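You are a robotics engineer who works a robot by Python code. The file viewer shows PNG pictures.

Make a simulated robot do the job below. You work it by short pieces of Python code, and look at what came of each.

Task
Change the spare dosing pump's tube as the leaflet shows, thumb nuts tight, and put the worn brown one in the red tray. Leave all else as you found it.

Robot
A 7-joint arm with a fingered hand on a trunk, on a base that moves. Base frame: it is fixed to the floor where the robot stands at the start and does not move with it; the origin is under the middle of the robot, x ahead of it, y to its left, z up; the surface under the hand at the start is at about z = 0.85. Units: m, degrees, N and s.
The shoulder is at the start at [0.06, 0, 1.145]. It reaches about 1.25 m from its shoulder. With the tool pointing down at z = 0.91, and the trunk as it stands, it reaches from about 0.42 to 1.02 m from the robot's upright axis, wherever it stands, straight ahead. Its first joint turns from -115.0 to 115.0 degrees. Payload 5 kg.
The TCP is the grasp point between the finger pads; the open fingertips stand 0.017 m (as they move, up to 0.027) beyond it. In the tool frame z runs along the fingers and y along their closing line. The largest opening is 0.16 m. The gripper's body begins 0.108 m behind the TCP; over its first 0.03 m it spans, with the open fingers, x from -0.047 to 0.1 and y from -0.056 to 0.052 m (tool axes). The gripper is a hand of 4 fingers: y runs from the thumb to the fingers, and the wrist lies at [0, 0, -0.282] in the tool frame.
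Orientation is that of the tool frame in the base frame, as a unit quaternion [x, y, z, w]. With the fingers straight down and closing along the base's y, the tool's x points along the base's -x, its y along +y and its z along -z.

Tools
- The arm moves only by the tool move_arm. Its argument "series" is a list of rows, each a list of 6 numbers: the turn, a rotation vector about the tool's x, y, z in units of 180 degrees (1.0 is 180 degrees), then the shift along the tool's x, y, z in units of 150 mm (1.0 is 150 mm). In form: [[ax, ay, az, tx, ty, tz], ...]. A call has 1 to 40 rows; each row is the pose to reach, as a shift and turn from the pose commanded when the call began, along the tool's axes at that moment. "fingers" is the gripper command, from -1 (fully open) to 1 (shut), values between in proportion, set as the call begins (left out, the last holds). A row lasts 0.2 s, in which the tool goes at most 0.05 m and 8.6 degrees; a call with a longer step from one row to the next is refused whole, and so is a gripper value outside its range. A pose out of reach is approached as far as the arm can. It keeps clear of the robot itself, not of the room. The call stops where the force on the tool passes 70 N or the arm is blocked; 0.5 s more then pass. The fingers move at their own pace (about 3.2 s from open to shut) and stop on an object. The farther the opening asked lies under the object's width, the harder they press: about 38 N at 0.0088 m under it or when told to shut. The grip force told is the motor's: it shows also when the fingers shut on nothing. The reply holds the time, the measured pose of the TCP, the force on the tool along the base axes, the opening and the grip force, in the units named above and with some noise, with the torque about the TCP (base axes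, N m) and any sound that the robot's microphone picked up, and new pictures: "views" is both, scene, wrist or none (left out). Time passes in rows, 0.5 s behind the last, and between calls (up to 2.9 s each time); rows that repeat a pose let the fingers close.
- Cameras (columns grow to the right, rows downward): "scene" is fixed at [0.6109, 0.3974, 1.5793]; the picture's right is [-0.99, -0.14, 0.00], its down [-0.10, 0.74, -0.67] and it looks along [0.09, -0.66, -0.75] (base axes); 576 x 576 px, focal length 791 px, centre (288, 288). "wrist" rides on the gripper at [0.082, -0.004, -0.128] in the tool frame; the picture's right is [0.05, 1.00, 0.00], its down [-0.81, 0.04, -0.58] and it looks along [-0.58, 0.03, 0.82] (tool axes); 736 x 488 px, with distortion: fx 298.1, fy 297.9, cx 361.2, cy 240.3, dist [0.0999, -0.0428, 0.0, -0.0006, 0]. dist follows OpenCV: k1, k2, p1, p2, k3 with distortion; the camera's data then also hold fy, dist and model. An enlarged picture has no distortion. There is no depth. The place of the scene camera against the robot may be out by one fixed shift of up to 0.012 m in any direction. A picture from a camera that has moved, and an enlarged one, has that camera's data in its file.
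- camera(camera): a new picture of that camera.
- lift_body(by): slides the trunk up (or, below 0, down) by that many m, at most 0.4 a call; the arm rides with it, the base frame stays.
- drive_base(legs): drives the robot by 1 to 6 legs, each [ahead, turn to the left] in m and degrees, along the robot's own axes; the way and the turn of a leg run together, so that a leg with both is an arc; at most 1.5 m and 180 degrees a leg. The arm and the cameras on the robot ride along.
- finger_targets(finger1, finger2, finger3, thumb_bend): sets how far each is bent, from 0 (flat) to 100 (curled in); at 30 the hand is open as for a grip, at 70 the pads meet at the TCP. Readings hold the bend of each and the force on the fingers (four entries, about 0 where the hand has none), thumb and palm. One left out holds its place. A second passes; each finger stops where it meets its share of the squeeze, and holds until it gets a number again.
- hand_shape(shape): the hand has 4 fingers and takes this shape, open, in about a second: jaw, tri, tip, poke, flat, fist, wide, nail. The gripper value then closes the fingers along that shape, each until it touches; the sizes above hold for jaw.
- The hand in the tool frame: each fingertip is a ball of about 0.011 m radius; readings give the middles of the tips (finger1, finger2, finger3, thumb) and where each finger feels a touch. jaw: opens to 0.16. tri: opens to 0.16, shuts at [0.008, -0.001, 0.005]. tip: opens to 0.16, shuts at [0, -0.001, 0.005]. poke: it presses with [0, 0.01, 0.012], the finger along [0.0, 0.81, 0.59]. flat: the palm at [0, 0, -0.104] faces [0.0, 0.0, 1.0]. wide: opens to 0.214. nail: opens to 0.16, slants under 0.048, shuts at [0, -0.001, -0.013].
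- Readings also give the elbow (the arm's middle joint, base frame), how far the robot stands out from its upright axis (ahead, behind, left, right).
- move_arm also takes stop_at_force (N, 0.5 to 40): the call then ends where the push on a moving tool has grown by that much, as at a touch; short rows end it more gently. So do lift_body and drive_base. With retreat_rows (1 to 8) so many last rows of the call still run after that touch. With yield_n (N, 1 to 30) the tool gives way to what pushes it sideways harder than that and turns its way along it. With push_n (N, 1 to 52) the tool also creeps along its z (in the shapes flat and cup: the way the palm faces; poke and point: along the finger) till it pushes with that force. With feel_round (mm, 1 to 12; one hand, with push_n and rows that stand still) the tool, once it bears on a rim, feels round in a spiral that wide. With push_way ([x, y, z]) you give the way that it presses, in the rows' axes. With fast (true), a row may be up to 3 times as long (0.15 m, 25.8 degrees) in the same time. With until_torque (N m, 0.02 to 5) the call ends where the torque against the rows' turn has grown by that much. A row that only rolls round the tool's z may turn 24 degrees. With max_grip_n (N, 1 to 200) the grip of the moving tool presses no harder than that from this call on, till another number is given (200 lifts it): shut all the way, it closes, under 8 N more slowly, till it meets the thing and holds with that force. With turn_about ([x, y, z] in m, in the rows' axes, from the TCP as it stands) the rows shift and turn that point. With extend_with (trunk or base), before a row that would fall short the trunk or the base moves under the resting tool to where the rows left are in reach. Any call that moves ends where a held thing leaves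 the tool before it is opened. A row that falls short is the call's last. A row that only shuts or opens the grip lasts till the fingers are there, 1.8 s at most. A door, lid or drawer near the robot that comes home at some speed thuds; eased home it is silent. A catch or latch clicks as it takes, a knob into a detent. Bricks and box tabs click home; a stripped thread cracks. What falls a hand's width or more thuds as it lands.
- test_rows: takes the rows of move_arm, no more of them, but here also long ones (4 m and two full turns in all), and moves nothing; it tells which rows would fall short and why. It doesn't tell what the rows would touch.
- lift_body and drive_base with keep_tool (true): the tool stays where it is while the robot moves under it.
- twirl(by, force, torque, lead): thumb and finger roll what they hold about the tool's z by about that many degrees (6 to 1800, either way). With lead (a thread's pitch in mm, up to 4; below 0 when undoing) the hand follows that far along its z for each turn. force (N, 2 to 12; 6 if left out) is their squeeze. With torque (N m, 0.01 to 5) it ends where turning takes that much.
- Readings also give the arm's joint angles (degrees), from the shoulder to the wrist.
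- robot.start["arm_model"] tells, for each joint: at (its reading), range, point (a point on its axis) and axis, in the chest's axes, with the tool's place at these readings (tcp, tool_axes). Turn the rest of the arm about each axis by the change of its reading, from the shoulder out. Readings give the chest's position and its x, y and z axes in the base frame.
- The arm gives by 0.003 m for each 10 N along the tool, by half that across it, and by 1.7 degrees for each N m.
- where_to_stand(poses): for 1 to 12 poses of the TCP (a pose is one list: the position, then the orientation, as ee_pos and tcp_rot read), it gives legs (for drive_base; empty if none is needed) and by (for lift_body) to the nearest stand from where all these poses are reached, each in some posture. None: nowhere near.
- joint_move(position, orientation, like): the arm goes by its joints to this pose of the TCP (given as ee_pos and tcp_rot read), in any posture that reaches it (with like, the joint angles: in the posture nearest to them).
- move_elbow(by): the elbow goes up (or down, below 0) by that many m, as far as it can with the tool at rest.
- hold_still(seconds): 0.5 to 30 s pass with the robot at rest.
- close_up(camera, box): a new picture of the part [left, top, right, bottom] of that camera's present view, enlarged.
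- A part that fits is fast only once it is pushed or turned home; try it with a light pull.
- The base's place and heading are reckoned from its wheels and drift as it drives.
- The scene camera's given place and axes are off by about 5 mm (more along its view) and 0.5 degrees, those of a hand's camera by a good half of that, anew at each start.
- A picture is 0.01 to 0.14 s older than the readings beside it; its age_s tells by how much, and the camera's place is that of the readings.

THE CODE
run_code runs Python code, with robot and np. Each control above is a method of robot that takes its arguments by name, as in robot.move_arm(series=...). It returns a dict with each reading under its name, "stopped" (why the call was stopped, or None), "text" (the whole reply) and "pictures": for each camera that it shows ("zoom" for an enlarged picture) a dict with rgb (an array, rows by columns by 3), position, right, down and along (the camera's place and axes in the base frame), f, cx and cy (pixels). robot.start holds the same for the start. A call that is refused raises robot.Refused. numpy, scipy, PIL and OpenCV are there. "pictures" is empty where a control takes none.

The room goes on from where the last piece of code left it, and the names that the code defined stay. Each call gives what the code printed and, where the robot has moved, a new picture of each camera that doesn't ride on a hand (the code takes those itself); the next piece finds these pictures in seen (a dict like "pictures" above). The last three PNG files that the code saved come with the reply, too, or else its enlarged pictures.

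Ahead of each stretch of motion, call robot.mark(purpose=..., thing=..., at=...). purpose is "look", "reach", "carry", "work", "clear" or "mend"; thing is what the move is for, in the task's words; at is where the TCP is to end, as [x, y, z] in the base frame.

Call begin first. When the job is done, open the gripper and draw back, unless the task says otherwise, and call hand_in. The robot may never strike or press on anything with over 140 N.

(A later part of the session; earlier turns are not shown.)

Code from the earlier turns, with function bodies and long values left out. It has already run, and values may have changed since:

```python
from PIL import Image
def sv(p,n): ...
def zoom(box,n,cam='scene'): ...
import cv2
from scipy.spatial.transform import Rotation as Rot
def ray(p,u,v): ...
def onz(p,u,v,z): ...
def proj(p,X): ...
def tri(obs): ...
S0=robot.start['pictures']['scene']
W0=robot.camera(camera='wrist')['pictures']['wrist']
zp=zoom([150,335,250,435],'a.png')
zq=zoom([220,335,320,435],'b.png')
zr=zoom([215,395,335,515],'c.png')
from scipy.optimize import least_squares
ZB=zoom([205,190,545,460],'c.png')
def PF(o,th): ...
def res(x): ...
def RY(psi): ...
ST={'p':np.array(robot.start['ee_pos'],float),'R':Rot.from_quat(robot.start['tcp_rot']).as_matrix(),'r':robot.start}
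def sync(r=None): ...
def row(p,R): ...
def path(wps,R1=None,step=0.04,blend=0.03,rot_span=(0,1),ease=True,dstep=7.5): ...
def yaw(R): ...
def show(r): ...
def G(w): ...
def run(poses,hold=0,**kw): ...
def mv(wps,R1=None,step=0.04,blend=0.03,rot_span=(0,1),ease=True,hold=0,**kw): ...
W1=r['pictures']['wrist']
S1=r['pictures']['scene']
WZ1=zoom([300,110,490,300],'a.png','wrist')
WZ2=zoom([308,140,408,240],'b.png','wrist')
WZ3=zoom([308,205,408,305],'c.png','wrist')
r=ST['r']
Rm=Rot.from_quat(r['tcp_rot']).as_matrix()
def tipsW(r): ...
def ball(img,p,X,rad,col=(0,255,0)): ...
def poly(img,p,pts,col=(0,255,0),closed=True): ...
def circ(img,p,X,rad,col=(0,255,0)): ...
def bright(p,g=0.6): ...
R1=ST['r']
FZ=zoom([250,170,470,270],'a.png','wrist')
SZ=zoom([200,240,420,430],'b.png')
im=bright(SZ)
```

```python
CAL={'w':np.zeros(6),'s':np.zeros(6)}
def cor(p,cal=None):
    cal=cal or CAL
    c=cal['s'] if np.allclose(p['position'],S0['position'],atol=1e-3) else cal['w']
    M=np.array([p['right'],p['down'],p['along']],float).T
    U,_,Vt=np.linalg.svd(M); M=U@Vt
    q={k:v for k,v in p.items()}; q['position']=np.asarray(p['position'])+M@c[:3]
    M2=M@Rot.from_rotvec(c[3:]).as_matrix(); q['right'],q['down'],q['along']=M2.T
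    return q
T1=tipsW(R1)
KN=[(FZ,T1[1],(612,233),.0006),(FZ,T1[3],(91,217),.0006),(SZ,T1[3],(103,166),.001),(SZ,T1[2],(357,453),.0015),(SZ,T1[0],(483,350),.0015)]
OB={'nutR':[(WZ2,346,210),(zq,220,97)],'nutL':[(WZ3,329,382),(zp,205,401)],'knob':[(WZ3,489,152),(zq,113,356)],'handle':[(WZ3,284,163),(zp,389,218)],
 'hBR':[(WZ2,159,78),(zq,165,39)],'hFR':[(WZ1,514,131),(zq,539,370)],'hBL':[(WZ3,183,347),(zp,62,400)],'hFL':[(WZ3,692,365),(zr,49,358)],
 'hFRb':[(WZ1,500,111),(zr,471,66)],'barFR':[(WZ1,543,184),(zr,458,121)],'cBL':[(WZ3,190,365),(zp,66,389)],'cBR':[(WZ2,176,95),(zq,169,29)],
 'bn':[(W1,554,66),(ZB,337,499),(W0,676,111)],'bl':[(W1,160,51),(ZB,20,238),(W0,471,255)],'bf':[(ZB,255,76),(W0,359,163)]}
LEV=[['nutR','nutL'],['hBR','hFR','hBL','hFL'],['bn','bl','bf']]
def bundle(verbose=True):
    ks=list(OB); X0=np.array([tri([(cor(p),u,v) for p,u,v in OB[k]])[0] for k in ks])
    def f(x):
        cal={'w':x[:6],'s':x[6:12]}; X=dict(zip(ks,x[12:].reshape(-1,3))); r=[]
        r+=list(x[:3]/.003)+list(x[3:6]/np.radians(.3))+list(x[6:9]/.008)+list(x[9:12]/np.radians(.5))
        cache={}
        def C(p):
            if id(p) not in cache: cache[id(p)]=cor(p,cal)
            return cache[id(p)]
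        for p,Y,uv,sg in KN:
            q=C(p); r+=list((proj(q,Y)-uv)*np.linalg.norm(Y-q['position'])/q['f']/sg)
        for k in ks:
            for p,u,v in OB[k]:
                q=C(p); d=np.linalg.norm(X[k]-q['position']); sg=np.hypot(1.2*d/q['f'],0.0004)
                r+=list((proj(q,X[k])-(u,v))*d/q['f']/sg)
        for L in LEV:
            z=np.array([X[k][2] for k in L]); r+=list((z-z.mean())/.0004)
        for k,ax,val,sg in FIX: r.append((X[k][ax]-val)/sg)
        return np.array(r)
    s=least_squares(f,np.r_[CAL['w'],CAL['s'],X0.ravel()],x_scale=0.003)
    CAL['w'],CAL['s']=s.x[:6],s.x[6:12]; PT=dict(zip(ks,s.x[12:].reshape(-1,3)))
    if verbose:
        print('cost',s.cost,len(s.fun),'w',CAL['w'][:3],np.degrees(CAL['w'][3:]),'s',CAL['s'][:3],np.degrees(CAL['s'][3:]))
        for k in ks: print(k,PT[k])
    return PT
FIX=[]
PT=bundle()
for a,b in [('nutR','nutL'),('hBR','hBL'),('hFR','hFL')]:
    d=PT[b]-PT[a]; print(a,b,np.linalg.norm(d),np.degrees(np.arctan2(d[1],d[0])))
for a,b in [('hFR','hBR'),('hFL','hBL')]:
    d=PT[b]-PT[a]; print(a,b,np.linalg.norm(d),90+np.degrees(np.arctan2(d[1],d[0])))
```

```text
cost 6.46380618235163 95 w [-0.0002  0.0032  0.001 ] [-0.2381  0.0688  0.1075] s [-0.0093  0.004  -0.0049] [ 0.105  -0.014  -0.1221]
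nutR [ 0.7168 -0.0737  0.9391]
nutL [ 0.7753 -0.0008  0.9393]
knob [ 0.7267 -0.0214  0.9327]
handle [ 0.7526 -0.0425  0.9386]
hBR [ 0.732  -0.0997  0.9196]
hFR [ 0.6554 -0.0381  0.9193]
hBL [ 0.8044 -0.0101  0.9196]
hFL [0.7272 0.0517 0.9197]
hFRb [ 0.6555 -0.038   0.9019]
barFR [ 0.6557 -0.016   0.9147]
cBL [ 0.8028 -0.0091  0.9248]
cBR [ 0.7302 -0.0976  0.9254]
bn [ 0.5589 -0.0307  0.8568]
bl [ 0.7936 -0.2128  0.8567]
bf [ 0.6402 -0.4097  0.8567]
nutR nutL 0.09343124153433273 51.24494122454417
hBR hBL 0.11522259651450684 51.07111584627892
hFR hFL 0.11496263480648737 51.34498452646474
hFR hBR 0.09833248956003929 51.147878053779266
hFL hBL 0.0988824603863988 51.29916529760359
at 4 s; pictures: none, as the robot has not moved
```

```python
PSI=51.2; RP=RY(PSI)
NR=PT['nutR'].copy(); NL=PT['nutL'].copy()
YO=RP[:,1]*0.001   # tips close 1 mm to the thumb side of the TCP (ball centres); surfaces meet near 0
robot.mark(purpose='reach',thing='right thumb nut',at=[NR[0],NR[1],0.943])
r=mv([[NR[0],NR[1],0.975],[NR[0],NR[1],0.952]],RP,step=0.02,fingers=G(0.044))
r=mv([[NR[0],NR[1],0.943]],RP,step=0.005,stop_at_force=2.5)
R2=r
WZ4=zoom([300,190,420,290],'a.png','wrist')
im=bright(WZ4); q=cor(WZ4); circ(im,q,NR,0.014); T=tipsW(r); ball(im,q,T[1],.011); ball(im,q,T[3],.013); Image.fromarray(im).save('a.png')
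SZ2=zoom([200,290,320,410],'b.png')
```

```text
t 5.1 pos [0.7156, -0.0746, 0.9538] yaw 51.18 zax [-0.0009 -0.0027 -1.    ] F [1.1, 0.4, 0.4] M [0.01, 0.03, 0.01] w 0.0426 g 0.1 stop None
   tips [[0.0304, 0.1259, -0.0149], [-0.0004, 0.0316, 0.0062], [-0.0293, 0.1253, -0.0156], [0.0001, -0.0356, 0.0037]] ff [0.0, 0.0, 0.0, 0.0, 0.0, 0.0] j [30.2, 37.4, 32.1, 102.8, -26.2, 47.4, -126.4]
   >> joints allow a turn about the tool's z of: [360.0, -70.0]
t 5.8 pos [0.7154, -0.0749, 0.9431] yaw 51.18 zax [-0.0009 -0.0027 -1.    ] F [-0.4, 0.0, -0.4] M [-0.03, -0.02, 0.01] w 0.0426 g 0.0 stop None
   tips [[0.0304, 0.1259, -0.0149], [-0.0004, 0.0316, 0.0062], [-0.0293, 0.1253, -0.0156], [-0.0004, -0.0347, 0.0045]] ff [0.0, 0.0, 0.0, 0.0, 0.0, 0.1] j [29.9, 38.0, 31.7, 103.2, -26.7, 46.5, -126.0]
   >> joints allow a turn about the tool's z of: [360.0, -70.0]
at 6 s; pictures: scene, a.png, b.png
```

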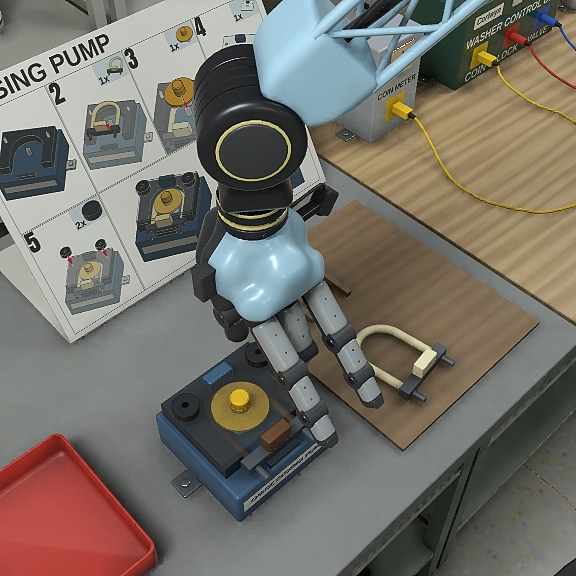

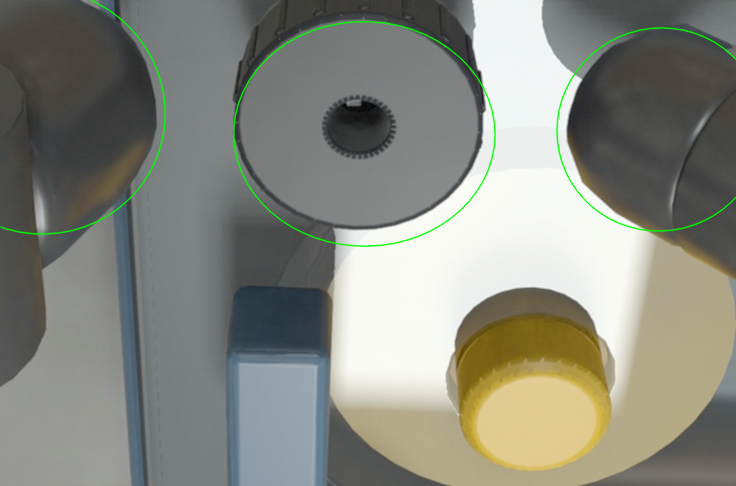

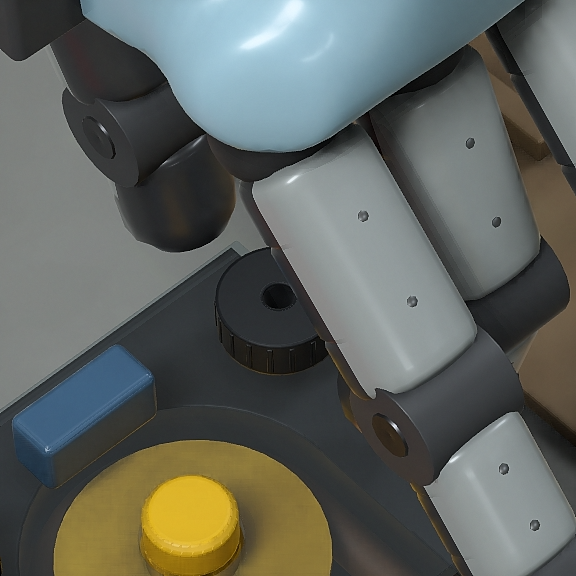

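```python
T2=tipsW(R2)
OB['nutR'].append((WZ4,360,125)); OB['knob'].append((WZ4,535,422))
KN+= [(SZ2,T2[3],(176,190),.001),(WZ4,(T2[1]+T2[3])/2,(358,122),.0007)]
print(proj(cor(SZ2),T2[3]),proj(cor(WZ4),(T2[1]+T2[3])/2))
PT=bundle()
print(ST['p'],R2['ee_pos'], RP.T@(PT['nutR']-np.array(R2['ee_pos'])))
```

```text
[178.3433 201.0665] [353.2595 120.708 ]
cost 13.14449183879435 103 w [0.0001 0.0039 0.0012] [ 0.0357 -0.0596  0.1246] s [-0.01    0.003  -0.0077] [-0.0123  0.0313 -0.1029]
nutR [ 0.717  -0.074   0.9372]
nutL [ 0.7759 -0.0006  0.9376]
knob [ 0.7272 -0.0214  0.9307]
handle [ 0.753  -0.0424  0.9371]
hBR [ 0.7323 -0.0999  0.9179]
hFR [ 0.6553 -0.0378  0.9177]
hBL [ 0.8052 -0.0099  0.9178]
hFL [0.7276 0.0522 0.918 ]
hFRb [ 0.6554 -0.0377  0.9001]
barFR [ 0.6557 -0.0157  0.9131]
cBL [ 0.8035 -0.0089  0.9231]
cBR [ 0.7305 -0.0977  0.9238]
bn [ 0.5582 -0.0304  0.8548]
bl [ 0.7941 -0.214   0.8546]
bf [ 0.6396 -0.4105  0.8547]
[ 0.7168 -0.0737  0.943 ] [0.7154, -0.0749, 0.9431] [-0.0017 -0.0007  0.0059]
at 6 s; pictures: none, as the robot has not moved
```

```python
NR=PT['nutR'].copy(); NL=PT['nutL'].copy()
ST['p']=np.array(R2['ee_pos'])
tg=NR+RP[:,1]*0.0004
r=run([([tg[0],tg[1],z],RP) for z in (0.942,0.941,0.940,0.939)],stop_at_force=2.0)
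```

```text
t 7.2 pos [0.7178, -0.0737, 0.9417] yaw 51.18 zax [-0.0009 -0.0027 -1.    ] F [0.3, 1.2, 0.6] M [0.02, 0.06, 0.0] w 0.043 g 0.1 stop stopped in row 4: the force on the tool changed by as much as was asked; the commanded pose now lies on the row's line, as far along as the tool got
   tips [[0.0304, 0.1259, -0.0149], [-0.0002, 0.0332, 0.0059], [-0.0293, 0.1253, -0.0156], [-0.0004, -0.0347, 0.0045]] ff [0.0, 0.7, 0.0, 0.0, 0.1, 0.0] j [29.7, 38.3, 31.6, 103.0, -26.8, 46.4, -125.9]
   >> touch: [-, [-0.0014, 0.0324, 0.0188], -, -]
   >> joints allow a turn about the tool's z of: [360.0, -70.0]
   >> stopped in row 4: the force on the tool changed by as much as was asked; the commanded pose now lies on the row's line, as far along as the tool got
at 7 s; pictures: scene
```

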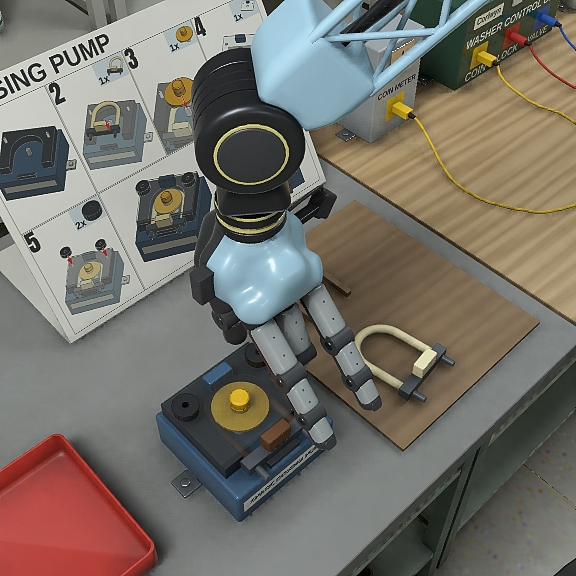

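```python
robot.mark(purpose='work',thing='right thumb nut',at=[tg[0],tg[1],0.95])
r=run([(np.array([tg[0]+0.0003,tg[1],0.9424]),RP)],hold=3,fingers=G(0.02),max_grip_n=8)
WZ5=zoom([300,190,420,290],'a.png','wrist')
r=robot.twirl(by=-360,force=10,lead=-1.0); ST['r']=r; sync(r); show(r)
WZ6=zoom([300,190,420,290],'b.png','wrist')
SZ3=zoom([220,315,300,395],'c.png')
```

```text
t 8.4 pos [0.7163, -0.0737, 0.9424] yaw 51.18 zax [-0.0009 -0.0027 -1.    ] F [0.0, -0.8, -0.1] M [0.01, -0.02, -0.01] w 0.0225 g 7.7 stop None
   tips [[0.03, 0.1179, -0.0089], [0.0007, 0.0213, 0.0055], [-0.0299, 0.1181, -0.0092], [-0.0003, -0.0237, 0.0039]] ff [0.0, 6.4, 0.1, 0.0, 7.0, 0.0] j [29.8, 38.2, 31.6, 103.1, -26.8, 46.4, -125.9]
   >> mean force: [0.28, -0.29, 0.26]
   >> touch: [-, [0.0, 0.0132, 0.0066], -, [0.0004, -0.0136, 0.0044]]
   >> joints allow a turn about the tool's z of: [360.0, -70.0]
t 93.8 pos [0.7184, -0.0736, 0.943] yaw 47.17 zax [-0.0401  0.0218 -0.999 ] F [-0.7, -0.4, -0.2] M [-0.02, 0.02, 0.01] w 0.0515 g 0.0 stop None
   tips [[0.0298, 0.1243, -0.0134], [-0.0003, 0.0375, 0.007], [-0.0303, 0.1211, -0.0113], [-0.0005, -0.038, 0.003]] ff [0.0, 0.0, 0.0, 0.0, 0.1, 0.0] j [31.9, 40.2, 34.7, 100.8, -26.9, 50.3, -122.2]
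   >> mean force: [0.03, 0.09, -0.03]
   >> fingers rolled: -297.0
   >> strokes: 8
at 94 s; pictures: scene, a.png, b.png, c.png
```

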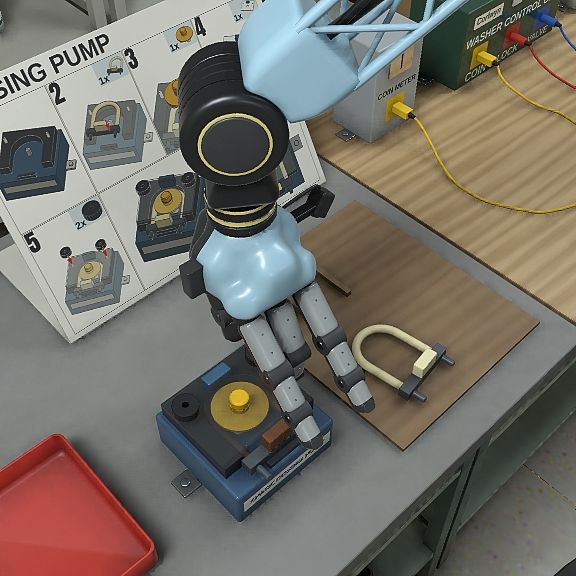

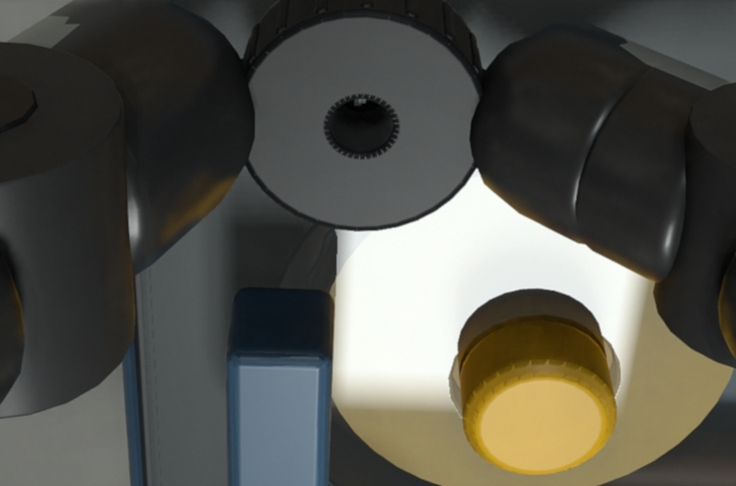

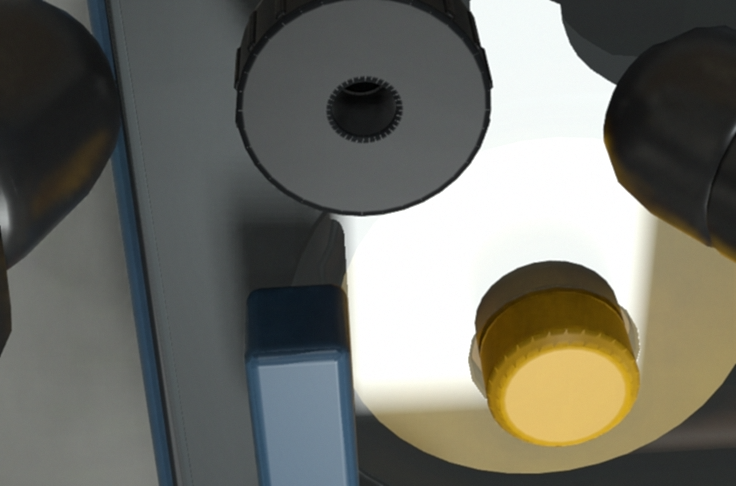

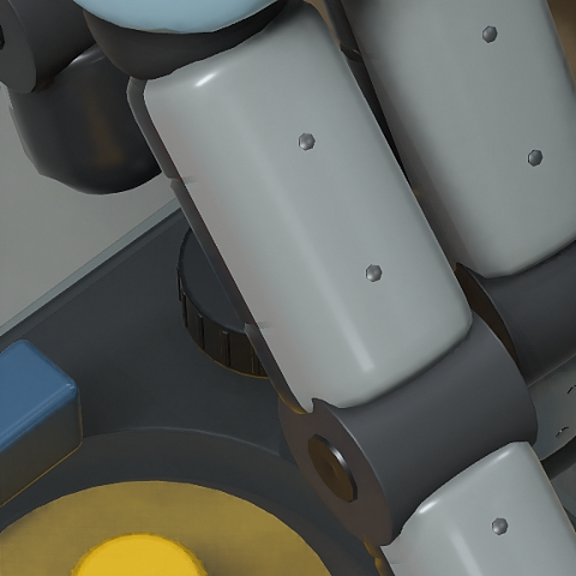

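```python
print(r['text']); R3=r
def axis_z(p,u,v,XY):
    o,d=ray(p,u,v); t=np.dot(np.asarray(XY[:2])-o[:2],d[:2])/np.dot(d[:2],d[:2]); X=o+t*d; return X
print('before',axis_z(cor(WZ5),361,125,NR),'knob',axis_z(cor(WZ5),541,425,PT['knob']))
print('after',axis_z(cor(WZ6),364,107,NR),'knob',axis_z(cor(WZ6),564,395,PT['knob']))
im=bright(SZ3); q=cor(SZ3)
for dz in (-0.010,0): circ(im,q,NR+[0,0,dz],0.0135)
Image.fromarray(im).save('a.png')
im=bright(zq); q=cor(zq)
for dz in (-0.010,0): circ(im,q,NR+[0,0,dz],0.0135)
Image.fromarray(im).save('b.png')
```

```text
time_s: 93.8
ee_pos: [0.7184, -0.0736, 0.943]
tcp_rot: [-0.4, 0.916, 0.018, -0.014]
contact_force: [-0.7, -0.4, -0.2]
mean force: [0.03, 0.09, -0.03]
moment: [-0.02, 0.02, 0.01]
width: 0.0515
grip_force: 0.0
shape: tip
bend: [1.0, 57.0, 3.0, 57.0]
finger forces: [0.0, 0.0, 0.0, 0.0, 0.1, 0.0]
fingertips: [[0.0298, 0.1243, -0.0134], [-0.0003, 0.0375, 0.007], [-0.0303, 0.1211, -0.0113], [-0.0005, -0.038, 0.003]]
joint angles: [31.9, 40.2, 34.7, 100.8, -26.9, 50.3, -122.2]
elbow: [0.3686, -0.1653, 1.5019]
trunk travel left (down, up): [-0.5, 0.49]
robot x, y, heading: [0.0042, -0.0008, -0.2]
stands out: [0.795, 0.31, 0.35, 0.35]
chest position: [-0.0001, 0.0013, 1.1451]
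chest axes: [[1.0, 0.0, -0.0001], [0.0, 1.0, 0.0], [0.0001, 0.0, 1.0]]
fingers rolled: -297.0
strokes: 8
before [ 0.718  -0.0747  0.9388] knob [ 0.7281 -0.0219  0.932 ]
after [ 0.7183 -0.0749  0.9403] knob [ 0.729  -0.0223  0.9323]
at 94 s; pictures: a.png, b.png
```

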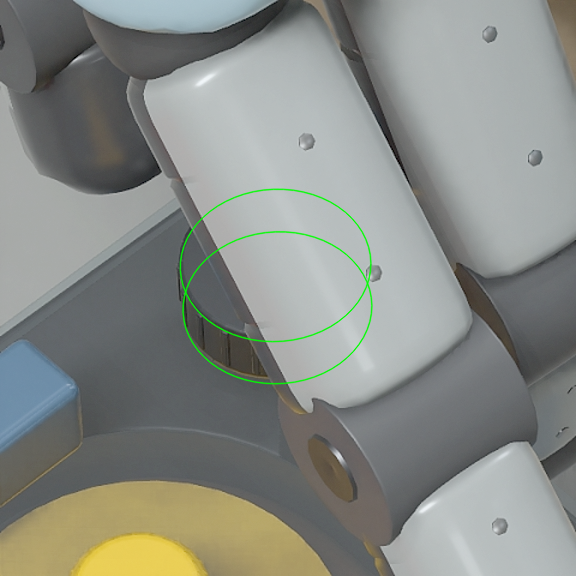

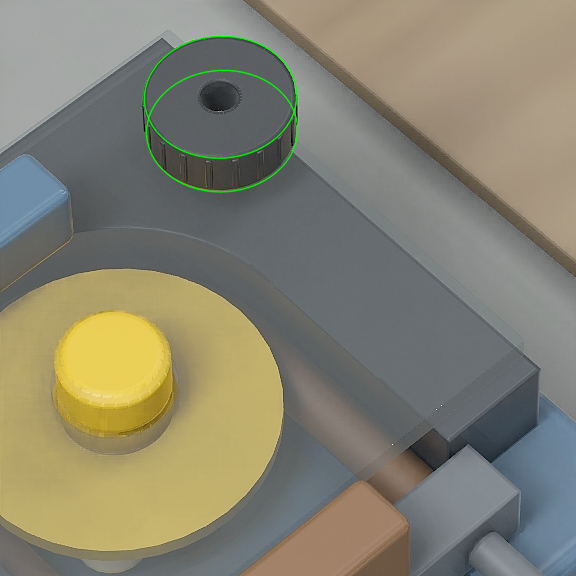

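```python
AR=np.array([0.7167,-0.0738])
def quiet(poses,hold=0,**kw):
    rows=[row(p,R) for p,R in poses]; rows+=[rows[-1]]*hold
    r=robot.move_arm(series=rows,**kw); ST['r']=r
    if r['stopped'] or 'push_n' in kw or 'yield_n' in kw: sync(r)
    else: ST['p'],ST['R']=np.array(poses[-1][0]),poses[-1][1]
    return r
def brief(tag,r):
    R=Rot.from_quat(r['tcp_rot']).as_matrix()
    extra=[l for l in r['text'].split('\n') if l.startswith(('sound','heard','stopped','mic')) or 'click' in l or 'thud' in l or 'crack' in l]
    print(tag,'t',r['time_s'],r['ee_pos'],'yaw %.1f'%yaw(R),'tilt %.1f'%np.degrees(np.arccos(-R[2,2])),'F',r.get('mean force',r['contact_force']),'M',r['moment'],'w',r['width'],'ff',r['finger forces'][1],r['finger forces'][4],'j7',r['joint angles'][6],extra)
def roll(p,y0,y1,mx=22):
    n=int(np.ceil(abs(y1-y0)/mx)); return [(np.array(p),RY(y0+(y1-y0)*(i+1)/n)) for i in range(n)]
Y0,Y1=PSI-60,PSI+36
z=0.9438
r=mv([[AR[0],AR[1],z]],RY(Y0),ease=False,fingers=G(0.035))
def undo_stroke(A,z,Y0,Y1,pull=0.0018):
    p=np.array([A[0],A[1],z])
    r=quiet([(p,RY(Y0))]+roll(p,Y0,Y1)+[(p+[0,0,pull],RY(Y1))],hold=2,fingers=G(0.015),max_grip_n=8)
    brief('turn',r); return r
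r=undo_stroke(AR,z,Y0,Y1)
WZ7=zoom([300,190,420,290],'a.png','wrist'); print(r['text'])
```

```text
t 95.8 pos [0.7155, -0.0734, 0.9436] yaw -8.83 zax [-0.002   0.0002 -1.    ] F [0.4, 0.6, 1.0] M [0.01, -0.01, -0.01] w 0.0365 g 0.1 stop None
   tips [[0.0297, 0.1252, -0.0145], [-0.0006, 0.0287, 0.0061], [-0.0305, 0.1237, -0.0153], [-0.0003, -0.0312, 0.0041]] ff [0.1, 0.1, 0.0, 0.0, 0.0, 0.0] j [21.7, 35.6, 20.3, 103.1, -16.7, 44.4, -74.0]
   >> joints allow a turn about the tool's z of: [310.0, -130.0]
turn t 98.1 [0.7155, -0.0714, 0.9445] yaw 87.3 tilt 0.1 F [-0.64, -2.24, -1.69] M [0.0, 0.03, -0.02] w 0.0233 ff 6.2 5.2 j7 -154.7 []
time_s: 98.1
ee_pos: [0.7155, -0.0714, 0.9445]
tcp_rot: [-0.69, 0.723, -0.001, 0.0]
contact_force: [-0.1, -2.5, -2.4]
mean force: [-0.64, -2.24, -1.69]
moment: [0.0, 0.03, -0.02]
width: 0.0233
grip_force: 8.1
shape: tip
bend: [27.0, 65.0, 27.0, 64.0]
finger forces: [0.0, 6.2, 0.0, 0.1, 5.2, 0.1]
fingertips: [[0.0302, 0.0955, 0.0047], [0.0, 0.0206, 0.0064], [-0.0305, 0.0953, 0.0053], [0.0, -0.0248, 0.0038]]
touch: [-, [-0.001, 0.0132, 0.0062], -, [0.0021, -0.0129, 0.0055]]
joint angles: [37.6, 41.8, 43.1, 103.0, -36.3, 50.2, -154.7]
elbow: [0.3605, -0.1971, 1.498]
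joints allow a turn about the tool's z of: [360.0, -40.0]
trunk travel left (down, up): [-0.5, 0.49]
robot x, y, heading: [0.0042, -0.0008, -0.2]
stands out: [0.796, 0.31, 0.35, 0.35]
chest position: [0.0, 0.0013, 1.1451]
chest axes: [[1.0, -0.0001, -0.0002], [0.0001, 1.0, 0.0], [0.0002, 0.0, 1.0]]
at 98 s; pictures: scene, a.png
```

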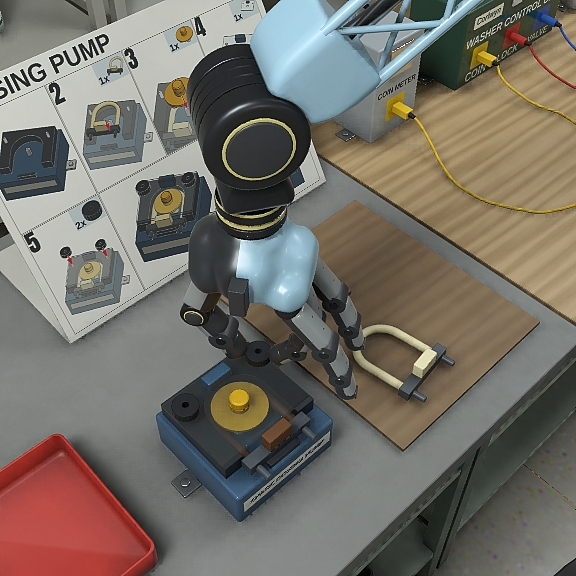

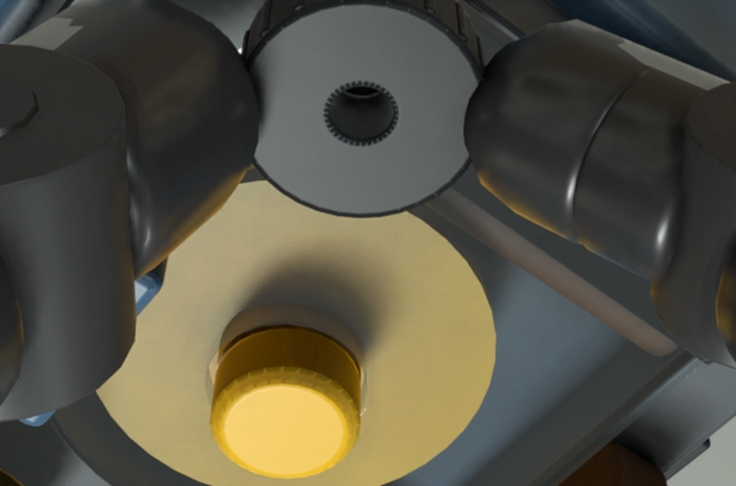

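```python
R4=r
SZ4=zoom([190,270,400,430],'a.png'); im=bright(SZ4); q=cor(SZ4)
for X in tipsW(R4): ball(im,q,X,0.011)
Image.fromarray(im).save('a.png')
SZ5=zoom([220,315,300,395],'b.png'); im=bright(SZ5); q=cor(SZ5)
for dz in (-0.010,0): circ(im,q,NR+[0,0,dz],0.0135)
Image.fromarray(im).save('b.png')
rr=robot.camera(camera='wrist'); print(rr.keys())
```

```text
dict_keys(['stopped', 'text', 'taken', 'pictures'])
at 98 s; pictures: a.png, b.png
```

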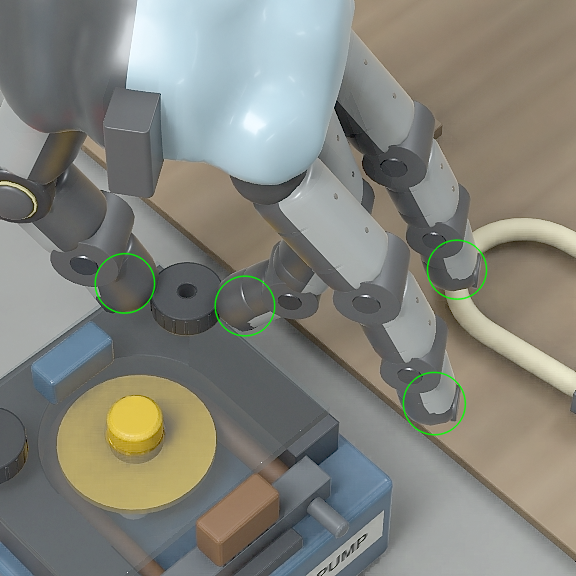

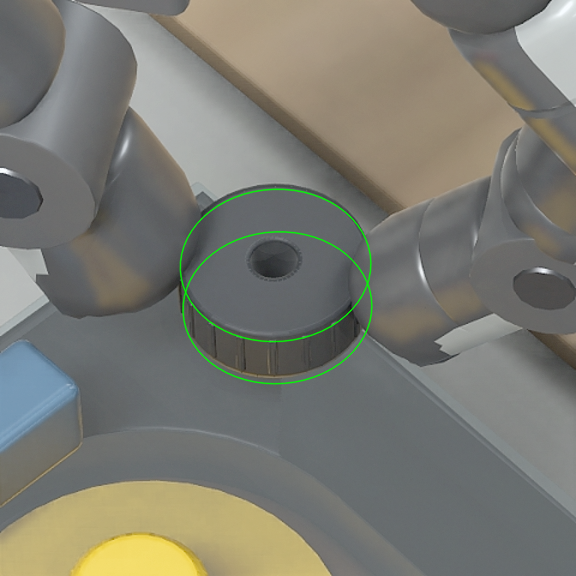

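```python
ST['p']=ST['p']+np.array([-0.0012,0.0010,0])
def back_stroke(A,z,Ya,Yb,w=0.034):
    p=np.array([A[0],A[1],z])
    r=quiet([(ST['p'].copy(),RY(Ya)),(p,RY(Ya))]+roll(p,Ya,Yb),fingers=G(w)); brief('back',r); return r
def undo_stroke(A,z,Y0,Y1,pull=0.0018,w=0.021):
    p=np.array([A[0],A[1],z])
    r=quiet([(p,RY(Y0))]+roll(p,Y0,Y1)+[(p+[0,0,pull],RY(Y1))],hold=2,fingers=G(w),max_grip_n=8)
    brief('turn',r); print('    bend',r['bend'],r.get('touch')); return r
def hole_px(p,guess,win=26):
    g=cv2.GaussianBlur(np.asarray(p['rgb']).astype(np.float32).mean(2),(0,0),1.0)
    return g
REF=SZ5
def rise(p,ref=None,c=(275,260),h=34):
    ref=ref or REF
    a=np.asarray(ref['rgb']).astype(np.float32).mean(2); b=np.asarray(p['rgb']).astype(np.float32).mean(2)
    t=a[c[1]-h+8:c[1]+h-8,c[0]-h:c[0]+h]; s=b[c[1]-90:c[1]+50,c[0]-60:c[0]+60]
    m=cv2.matchTemplate(s,t,cv2.TM_CCOEFF_NORMED); _,mx,_,l=cv2.minMaxLoc(m)
    return l[0]-60+h, l[1]-90+h-8, round(mx,2)
for k in range(2):
    z+=0.0003
    r=back_stroke(AR,z,Y1,Y0)
    r=undo_stroke(AR,z,Y0,Y1)
    p=zoom([220,315,300,395],'b.png'); print('rise px',rise(p))
    if r['mean force'][2]>-0.7: break
WZ7=zoom([300,190,420,290],'a.png','wrist')
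```

```text
back t 100.8 [0.7171, -0.0747, 0.9454] yaw -9.3 tilt 0.3 F [-0.2, 0.2, -0.3] M [0.02, -0.02, -0.02] w 0.0324 ff 0.0 0.0 j7 -73.9 []
turn t 103.2 [0.7157, -0.0738, 0.9459] yaw 87.5 tilt 0.2 F [-1.53, 2.59, 0.37] M [0.01, 0.01, -0.06] w 0.0232 ff 7.1 5.5 j7 -155.1 []
    bend [26.0, 65.0, 26.0, 64.0] [None, [-0.0006, 0.0128, 0.0061], None, [0.0006, -0.0136, 0.0063]]
rise px (0, -1, 0.99)
at 103 s; pictures: scene, b.png, a.png
```

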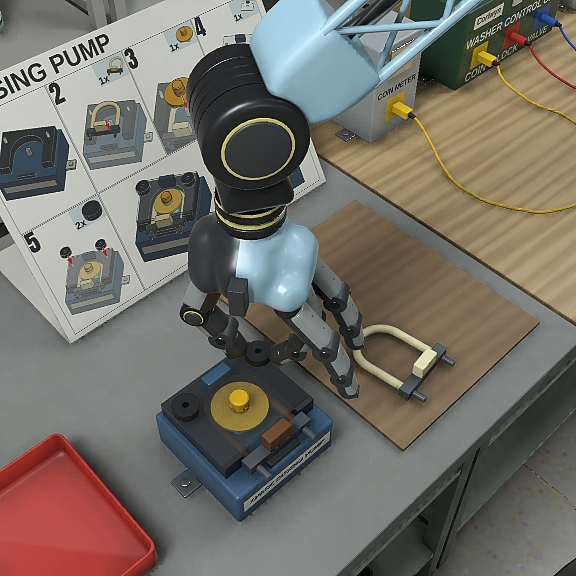

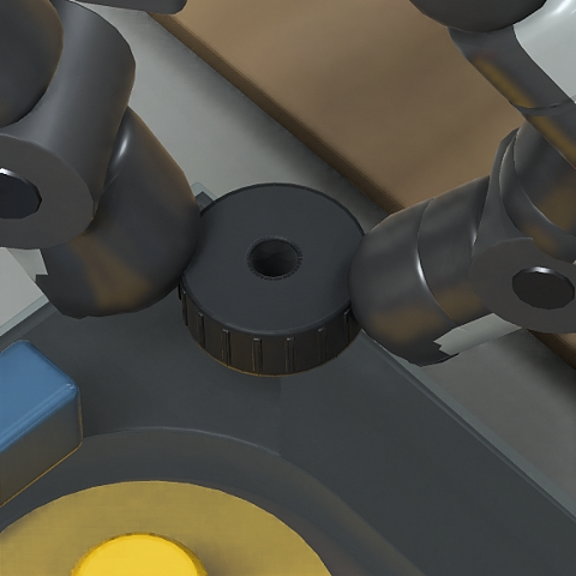

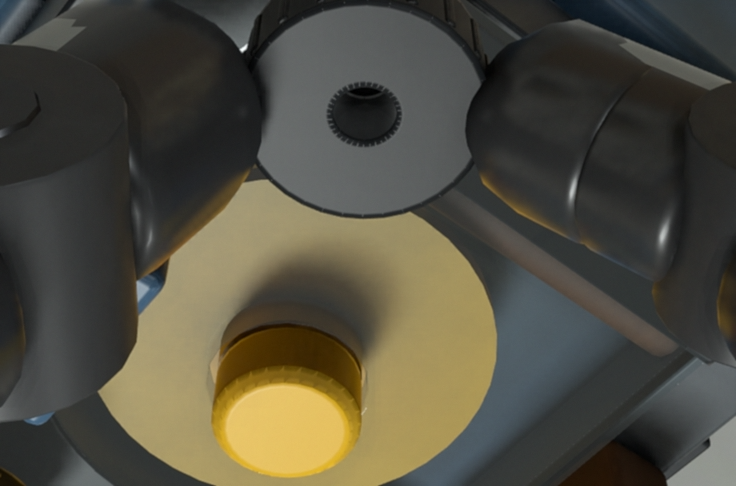

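```python
def rise(p,ref=None,c=(275,260),h=34):
    ref=ref or REF
    a=np.asarray(ref['rgb']).astype(np.float32).mean(2); b=np.asarray(p['rgb']).astype(np.float32).mean(2)
    t=a[c[1]-h+8:c[1]+h-8,c[0]-h:c[0]+h]; s=b[c[1]-90:c[1]+50,c[0]-60:c[0]+60]
    m=cv2.matchTemplate(s,t,cv2.TM_CCOEFF_NORMED); _,mx,_,l=cv2.minMaxLoc(m)
    def sub(a,b,c): return 0.5*(a-c)/(a-2*b+c)
    x,y=l
    try: dx=sub(m[y,x-1],m[y,x],m[y,x+1]); dy=sub(m[y-1,x],m[y,x],m[y+1,x])
    except Exception: dx=dy=0
    return round(float(x+dx-60+h),2), round(float(y+dy-90+h-8),2), round(mx,2)
def undo_stroke(A,z,Y0,Y1,pull=0.0,w=0.02):
    p=np.array([A[0],A[1],z])
    r=quiet([(p,RY(Y0))]+roll(p,Y0,Y1)+([(p+[0,0,pull],RY(Y1))] if pull else []),hold=2 if pull else 0,fingers=G(w),max_grip_n=8)
    brief('turn',r); return r
def back_stroke(A,z,Ya,Yb,w=0.034):
    p=np.array([A[0],A[1],z]); pre=[(ST['p'].copy(),RY(Ya))]
    if np.linalg.norm(ST['p']-p)>0.0008: pre.append((p,RY(Ya)))
    r=quiet(pre+roll(p,Ya,Yb),fingers=G(w)); brief('back',r); return r
ST['p']=ST['p']+np.array([0,-0.0005,0])
pxmm=(proj(cor(REF),NR)-proj(cor(REF),NR+[0,0,0.001]))[1]; print('px/mm',pxmm,rise(p))
last=rise(p)[1]; total=297+2*96
for k in range(4):
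    z+=0.00027
    r=back_stroke(AR,z,Y1,Y0)
    r=undo_stroke(AR,z,Y0,Y1,pull=0.003 if k==3 else 0); total+=96
    p=zoom([220,315,300,395],'b.png'); d=rise(p); print('   total',total,'rise px',d)
    if abs(d[1]-last+1.1)>0.9 or r['stopped']: break
    last=d[1]
```

```text
px/mm 4.277462550691212 (-0.04, -1.1, 0.99)
back t 105.9 [0.7179, -0.0733, 0.9444] yaw -9.1 tilt 0.1 F [-0.8, -0.4, 0.5] M [0.0, 0.0, -0.01] w 0.0331 ff 0.0 0.1 j7 -74.1 []
turn t 108.2 [0.7176, -0.0734, 0.9446] yaw 87.4 tilt 0.2 F [-1.9, 1.2, -0.5] M [-0.01, -0.02, -0.01] w 0.0239 ff 6.6 4.9 j7 -155.1 []
   total 585 rise px (-0.13, -2.15, 0.99)
back t 110.9 [0.717, -0.0732, 0.9447] yaw -8.9 tilt 0.3 F [-0.2, 0.6, 0.2] M [0.02, 0.04, -0.02] w 0.034 ff 0.0 0.1 j7 -74.1 []
turn t 113.2 [0.7163, -0.0721, 0.9445] yaw 87.7 tilt 0.4 F [-3.2, -0.4, 0.2] M [-0.01, 0.03, -0.02] w 0.0229 ff 7.4 4.3 j7 -154.9 []
   total 681 rise px (-0.16, -3.22, 0.98)
back t 115.7 [0.718, -0.0743, 0.9452] yaw -8.9 tilt 0.1 F [0.7, -0.4, 0.3] M [0.02, 0.01, 0.01] w 0.0338 ff 0.1 0.0 j7 -73.8 []
turn t 118.0 [0.7165, -0.073, 0.9449] yaw 87.9 tilt 0.2 F [-3.5, 1.3, 1.9] M [0.02, 0.06, -0.04] w 0.0224 ff 8.7 4.9 j7 -155.0 []
   total 777 rise px (-0.17, -4.28, 0.98)
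back t 120.9 [0.7168, -0.0734, 0.9451] yaw -9.4 tilt 0.3 F [-0.5, 0.4, 1.2] M [-0.04, -0.01, -0.02] w 0.0344 ff 0.0 0.1 j7 -73.8 []
turn t 123.8 [0.7172, -0.0735, 0.9471] yaw 87.6 tilt 0.1 F [-3.2, 0.2, -2.8] M [0.01, 0.02, 0.03] w 0.0226 ff 7.0 3.7 j7 -155.0 []
   total 873 rise px (-0.34, -5.43, 0.98)
at 124 s; pictures: scene, b.png
```

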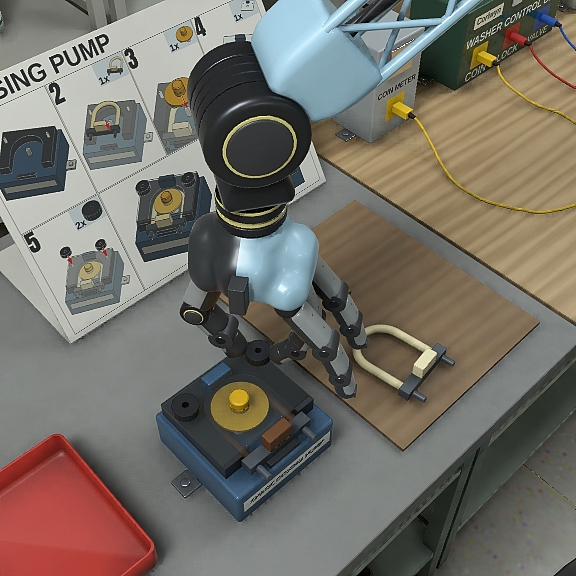

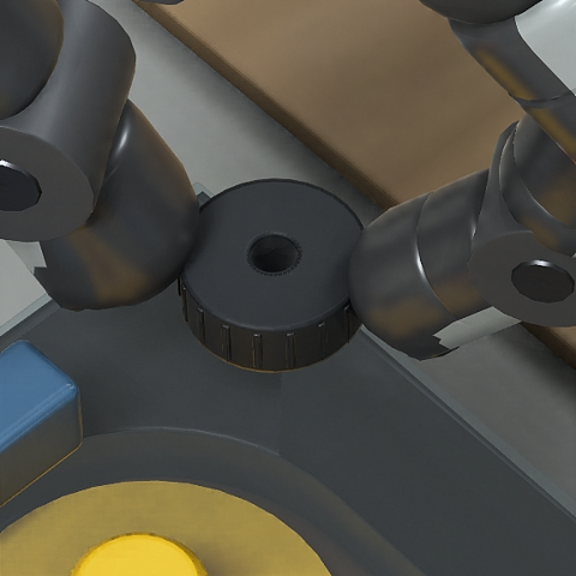

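```python
AR=AR+np.array([-0.0006,0.0002]); last=d[1]
for k in range(8):
    z+=0.00025
    r=back_stroke(AR,z,Y1,Y0)
    r=undo_stroke(AR,z,Y0,Y1,pull=0.003 if k%2 else 0); total+=96
    p=zoom([220,315,300,395],'b.png'); d=rise(p); print('   total',total,'rise px',d)
    if abs(d[1]-last+1.07)>0.55 or r['stopped']: break
    last=d[1]
```

```text
back t 127.3 [0.7155, -0.0728, 0.9469] yaw -8.9 tilt 0.3 F [-0.5, -1.3, -0.3] M [0.01, -0.01, 0.02] w 0.0344 ff 0.0 0.0 j7 -74.2 []
turn t 129.7 [0.7163, -0.0727, 0.9458] yaw 87.6 tilt 0.4 F [-1.8, -0.3, 0.4] M [0.0, 0.04, -0.02] w 0.0241 ff 6.8 5.0 j7 -155.3 []
   total 969 rise px (-0.37, -6.39, 0.98)
back t 132.2 [0.7161, -0.0723, 0.946] yaw -9.2 tilt 0.2 F [-0.8, 0.0, 0.1] M [0.01, 0.01, 0.01] w 0.0331 ff 0.0 0.0 j7 -73.9 []
turn t 134.6 [0.7167, -0.0739, 0.9462] yaw 87.2 tilt 0.3 F [-1.58, 0.01, -2.54] M [-0.03, -0.03, 0.0] w 0.0232 ff 5.8 4.5 j7 -155.3 []
   total 1065 rise px (-0.42, -7.65, 0.98)
back t 137.4 [0.7175, -0.0735, 0.9459] yaw -8.7 tilt 0.3 F [-1.0, 0.4, -0.5] M [0.0, 0.02, -0.02] w 0.0341 ff 0.0 0.0 j7 -74.7 []
turn t 139.7 [0.7167, -0.0727, 0.9456] yaw 87.5 tilt 0.5 F [-1.5, -2.1, -0.4] M [-0.02, 0.0, -0.05] w 0.0225 ff 7.6 6.6 j7 -155.2 []
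   total 1161 rise px (-0.39, -8.69, 0.98)
back t 142.2 [0.7178, -0.0731, 0.9467] yaw -9.4 tilt 0.2 F [0.1, -0.2, 0.8] M [-0.03, -0.02, 0.01] w 0.0329 ff 0.1 0.0 j7 -74.2 []
turn t 144.6 [0.7159, -0.0737, 0.9502] yaw 87.1 tilt 0.3 F [-0.82, 1.6, -4.43] M [0.0, -0.04, -0.01] w 0.0237 ff 5.0 4.0 j7 -155.1 []
   total 1257 rise px (-0.47, -9.84, 0.98)
back t 147.7 [0.7193, -0.0725, 0.9483] yaw -9.1 tilt 0.2 F [-0.5, 0.7, -0.4] M [0.0, 0.02, 0.01] w 0.0333 ff 0.0 0.1 j7 -74.5 []
turn t 150.0 [0.7169, -0.073, 0.9479] yaw 87.4 tilt 0.3 F [-0.6, -0.4, 0.7] M [0.02, 0.03, -0.04] w 0.0223 ff 7.3 6.1 j7 -155.4 []
   total 1353 rise px (-0.5, -10.8, 0.98)
back t 152.6 [0.7181, -0.0731, 0.9481] yaw -8.9 tilt 0.3 F [0.2, -0.2, -0.2] M [0.03, 0.03, -0.01] w 0.0329 ff 0.0 0.0 j7 -74.7 []
turn t 155.2 [0.7165, -0.0724, 0.9479] yaw 87.2 tilt 0.3 F [-1.43, -0.18, -3.9] M [-0.01, -0.04, 0.01] w 0.0231 ff 5.4 4.5 j7 -155.3 []
   total 1449 rise px (-0.59, -11.94, 0.98)
back t 158.7 [0.7166, -0.0721, 0.9475] yaw -9.2 tilt 0.2 F [0.6, -0.1, -0.4] M [0.0, -0.02, 0.03] w 0.0339 ff 0.1 0.0 j7 -74.5 []
turn t 161.0 [0.7179, -0.0731, 0.9476] yaw 87.2 tilt 0.2 F [0.5, -0.5, 1.3] M [-0.02, 0.01, -0.01] w 0.0229 ff 7.6 6.9 j7 -155.4 []
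   total 1545 rise px (-3.89, -12.19, 0.97)
at 161 s; pictures: scene, b.png
```

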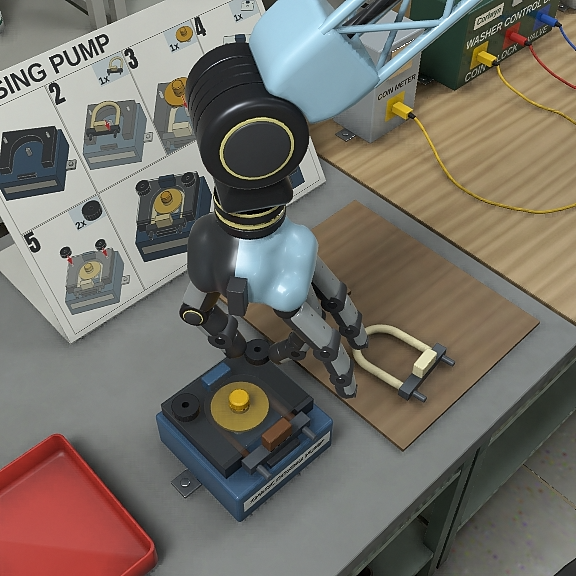

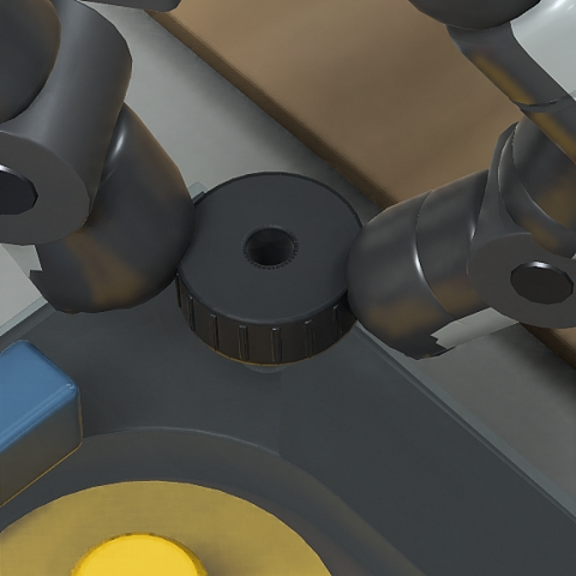

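```python
WN_R0=zoom([300,190,420,290],'a.png','wrist'); RN_R0=ST['r']; zfree=z
# board frame
B0=PT['bn'].copy(); bs=(PT['bl']-PT['bn']); bs[2]=0; bs/=np.linalg.norm(bs); bt=np.array([bs[1],-bs[0],0])
def BD(s,t,z): return np.array([B0[0],B0[1],0])+s*bs+t*bt+[0,0,z]
PA=BD(0.15,0.165,0.875); PB=BD(0.15,0.215,0.875); print(PA,PB,np.degrees(np.arctan2(bs[1],bs[0])))
robot.mark(purpose='carry',thing='right thumb nut',at=list(PB))
r=run([(np.array([AR[0],AR[1],z+dz]),RY(Y1)) for dz in (0.003,0.007,0.012,0.017)],stop_at_force=6)
WN_R1=zoom([300,190,420,290],'b.png','wrist'); RN_R1=r
p=zoom([220,315,300,395],'c.png')
```

```text
[ 0.5752 -0.2528  0.875 ] [ 0.5445 -0.2922  0.875 ] -37.8910255734946
t 162.2 pos [0.7156, -0.0729, 0.9652] yaw 87.16 zax [-0.0001 -0.0028 -1.    ] F [-0.4, 0.0, -0.7] M [-0.05, -0.03, -0.01] w 0.0229 g 8.2 stop None
   tips [[0.0299, 0.0981, 0.003], [-0.0001, 0.0215, 0.0058], [-0.0299, 0.0951, 0.0039], [-0.0001, -0.0248, 0.0043]] ff [0.1, 6.9, 0.1, 0.0, 6.8, 0.1] j [37.5, 40.1, 43.0, 102.6, -34.4, 51.4, -156.0]
   >> touch: [-, [0.0, 0.0131, 0.0063], -, [0.0022, -0.0144, 0.0056]]
   >> joints allow a turn about the tool's z of: [360.0, -40.0]
at 162 s; pictures: scene, a.png, b.png, c.png
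```

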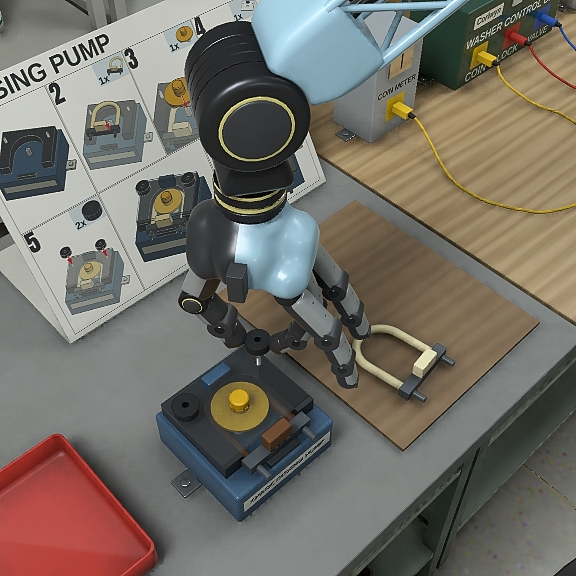

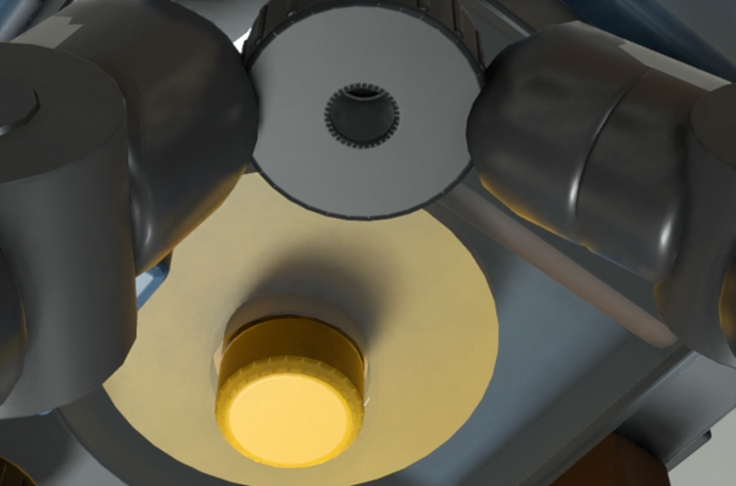

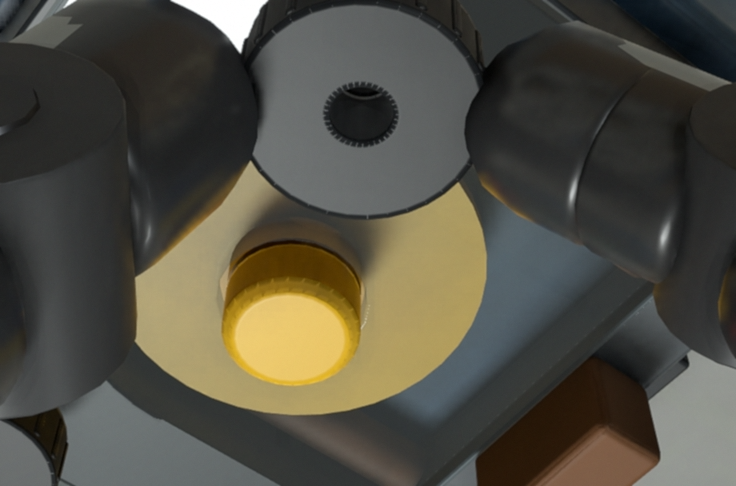

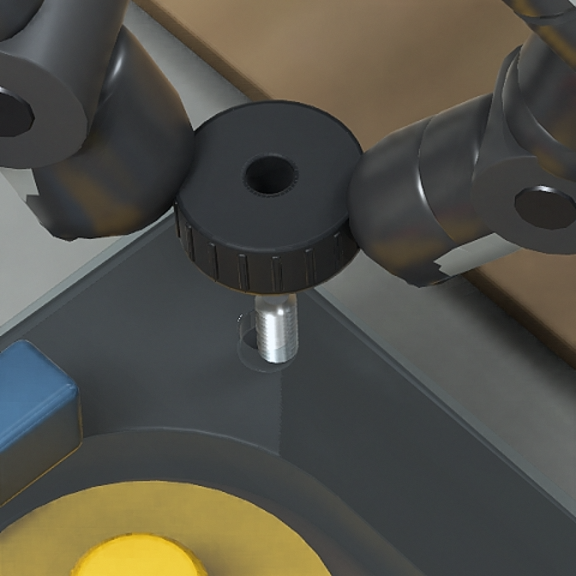

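```python
PA=BD(0.10,0.183,0.875); PB=BD(0.10,0.226,0.875); print(PA,PB)
robot.mark(purpose='carry',thing='right thumb nut',at=list(PB))
r=mv([[0.69,-0.105,0.975],[PB[0]+0.01,PB[1]+0.01,0.945],[PB[0],PB[1],0.886]],RP,step=0.045,blend=0.05,rot_span=(0.05,.8))
WB1=zoom([260,150,460,290],'a.png','wrist')
r=run([(np.array([PB[0],PB[1],zz]),RP) for zz in (0.882,0.879,0.877,0.875,0.873,0.871,0.869)],stop_at_force=2.0)
p=zoom([420,250,520,350],'b.png'); WB2=zoom([300,190,420,290],'c.png','wrist')
```

```text
[ 0.5247 -0.2363  0.875 ] [ 0.4983 -0.2702  0.875 ]
t 164.7 pos [0.4992, -0.2714, 0.8854] yaw 51.54 zax [-0.0008  0.0063 -1.    ] F [-0.5, 0.1, 0.4] M [-0.01, 0.0, 0.0] w 0.0229 g 8.0 stop None
   tips [[0.0303, 0.0988, 0.0039], [-0.0001, 0.0215, 0.0058], [-0.0299, 0.0951, 0.0039], [-0.0001, -0.0248, 0.0043]] ff [0.0, 6.5, 0.0, 0.0, 6.4, 0.0] j [57.6, 32.1, 30.5, 125.6, -32.1, 30.1, -144.0]
   >> touch: [-, [-0.0008, 0.0133, 0.0061], -, [0.0023, -0.014, 0.0062]]
   >> joints allow a turn about the tool's z of: [360.0, -60.0]
t 166.3 pos [0.4995, -0.2701, 0.8768] yaw 51.08 zax [-0.0009  0.0018 -1.    ] F [-0.4, -0.8, 1.2] M [-0.02, -0.01, -0.02] w 0.0231 g 7.9 stop stopped in row 6: the force on the tool changed by as much as was asked; the commanded pose now lies on the row's line, as far along as the tool got
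   tips [[0.0303, 0.0988, 0.0039], [-0.0001, 0.0215, 0.0058], [-0.0299, 0.0951, 0.0039], [-0.0001, -0.0248, 0.0043]] ff [0.0, 7.2, 0.0, 0.1, 7.2, 0.0] j [56.5, 32.9, 29.4, 125.6, -33.0, 29.1, -142.7]
   >> touch: [-, [-0.0018, 0.0127, 0.0058], -, [0.0016, -0.0138, 0.0042]]
   >> joints allow a turn about the tool's z of: [360.0, -60.0]
   >> stopped in row 6: the force on the tool changed by as much as was asked; the commanded pose now lies on the row's line, as far along as the tool got
at 166 s; pictures: scene, a.png, b.png, c.png
```

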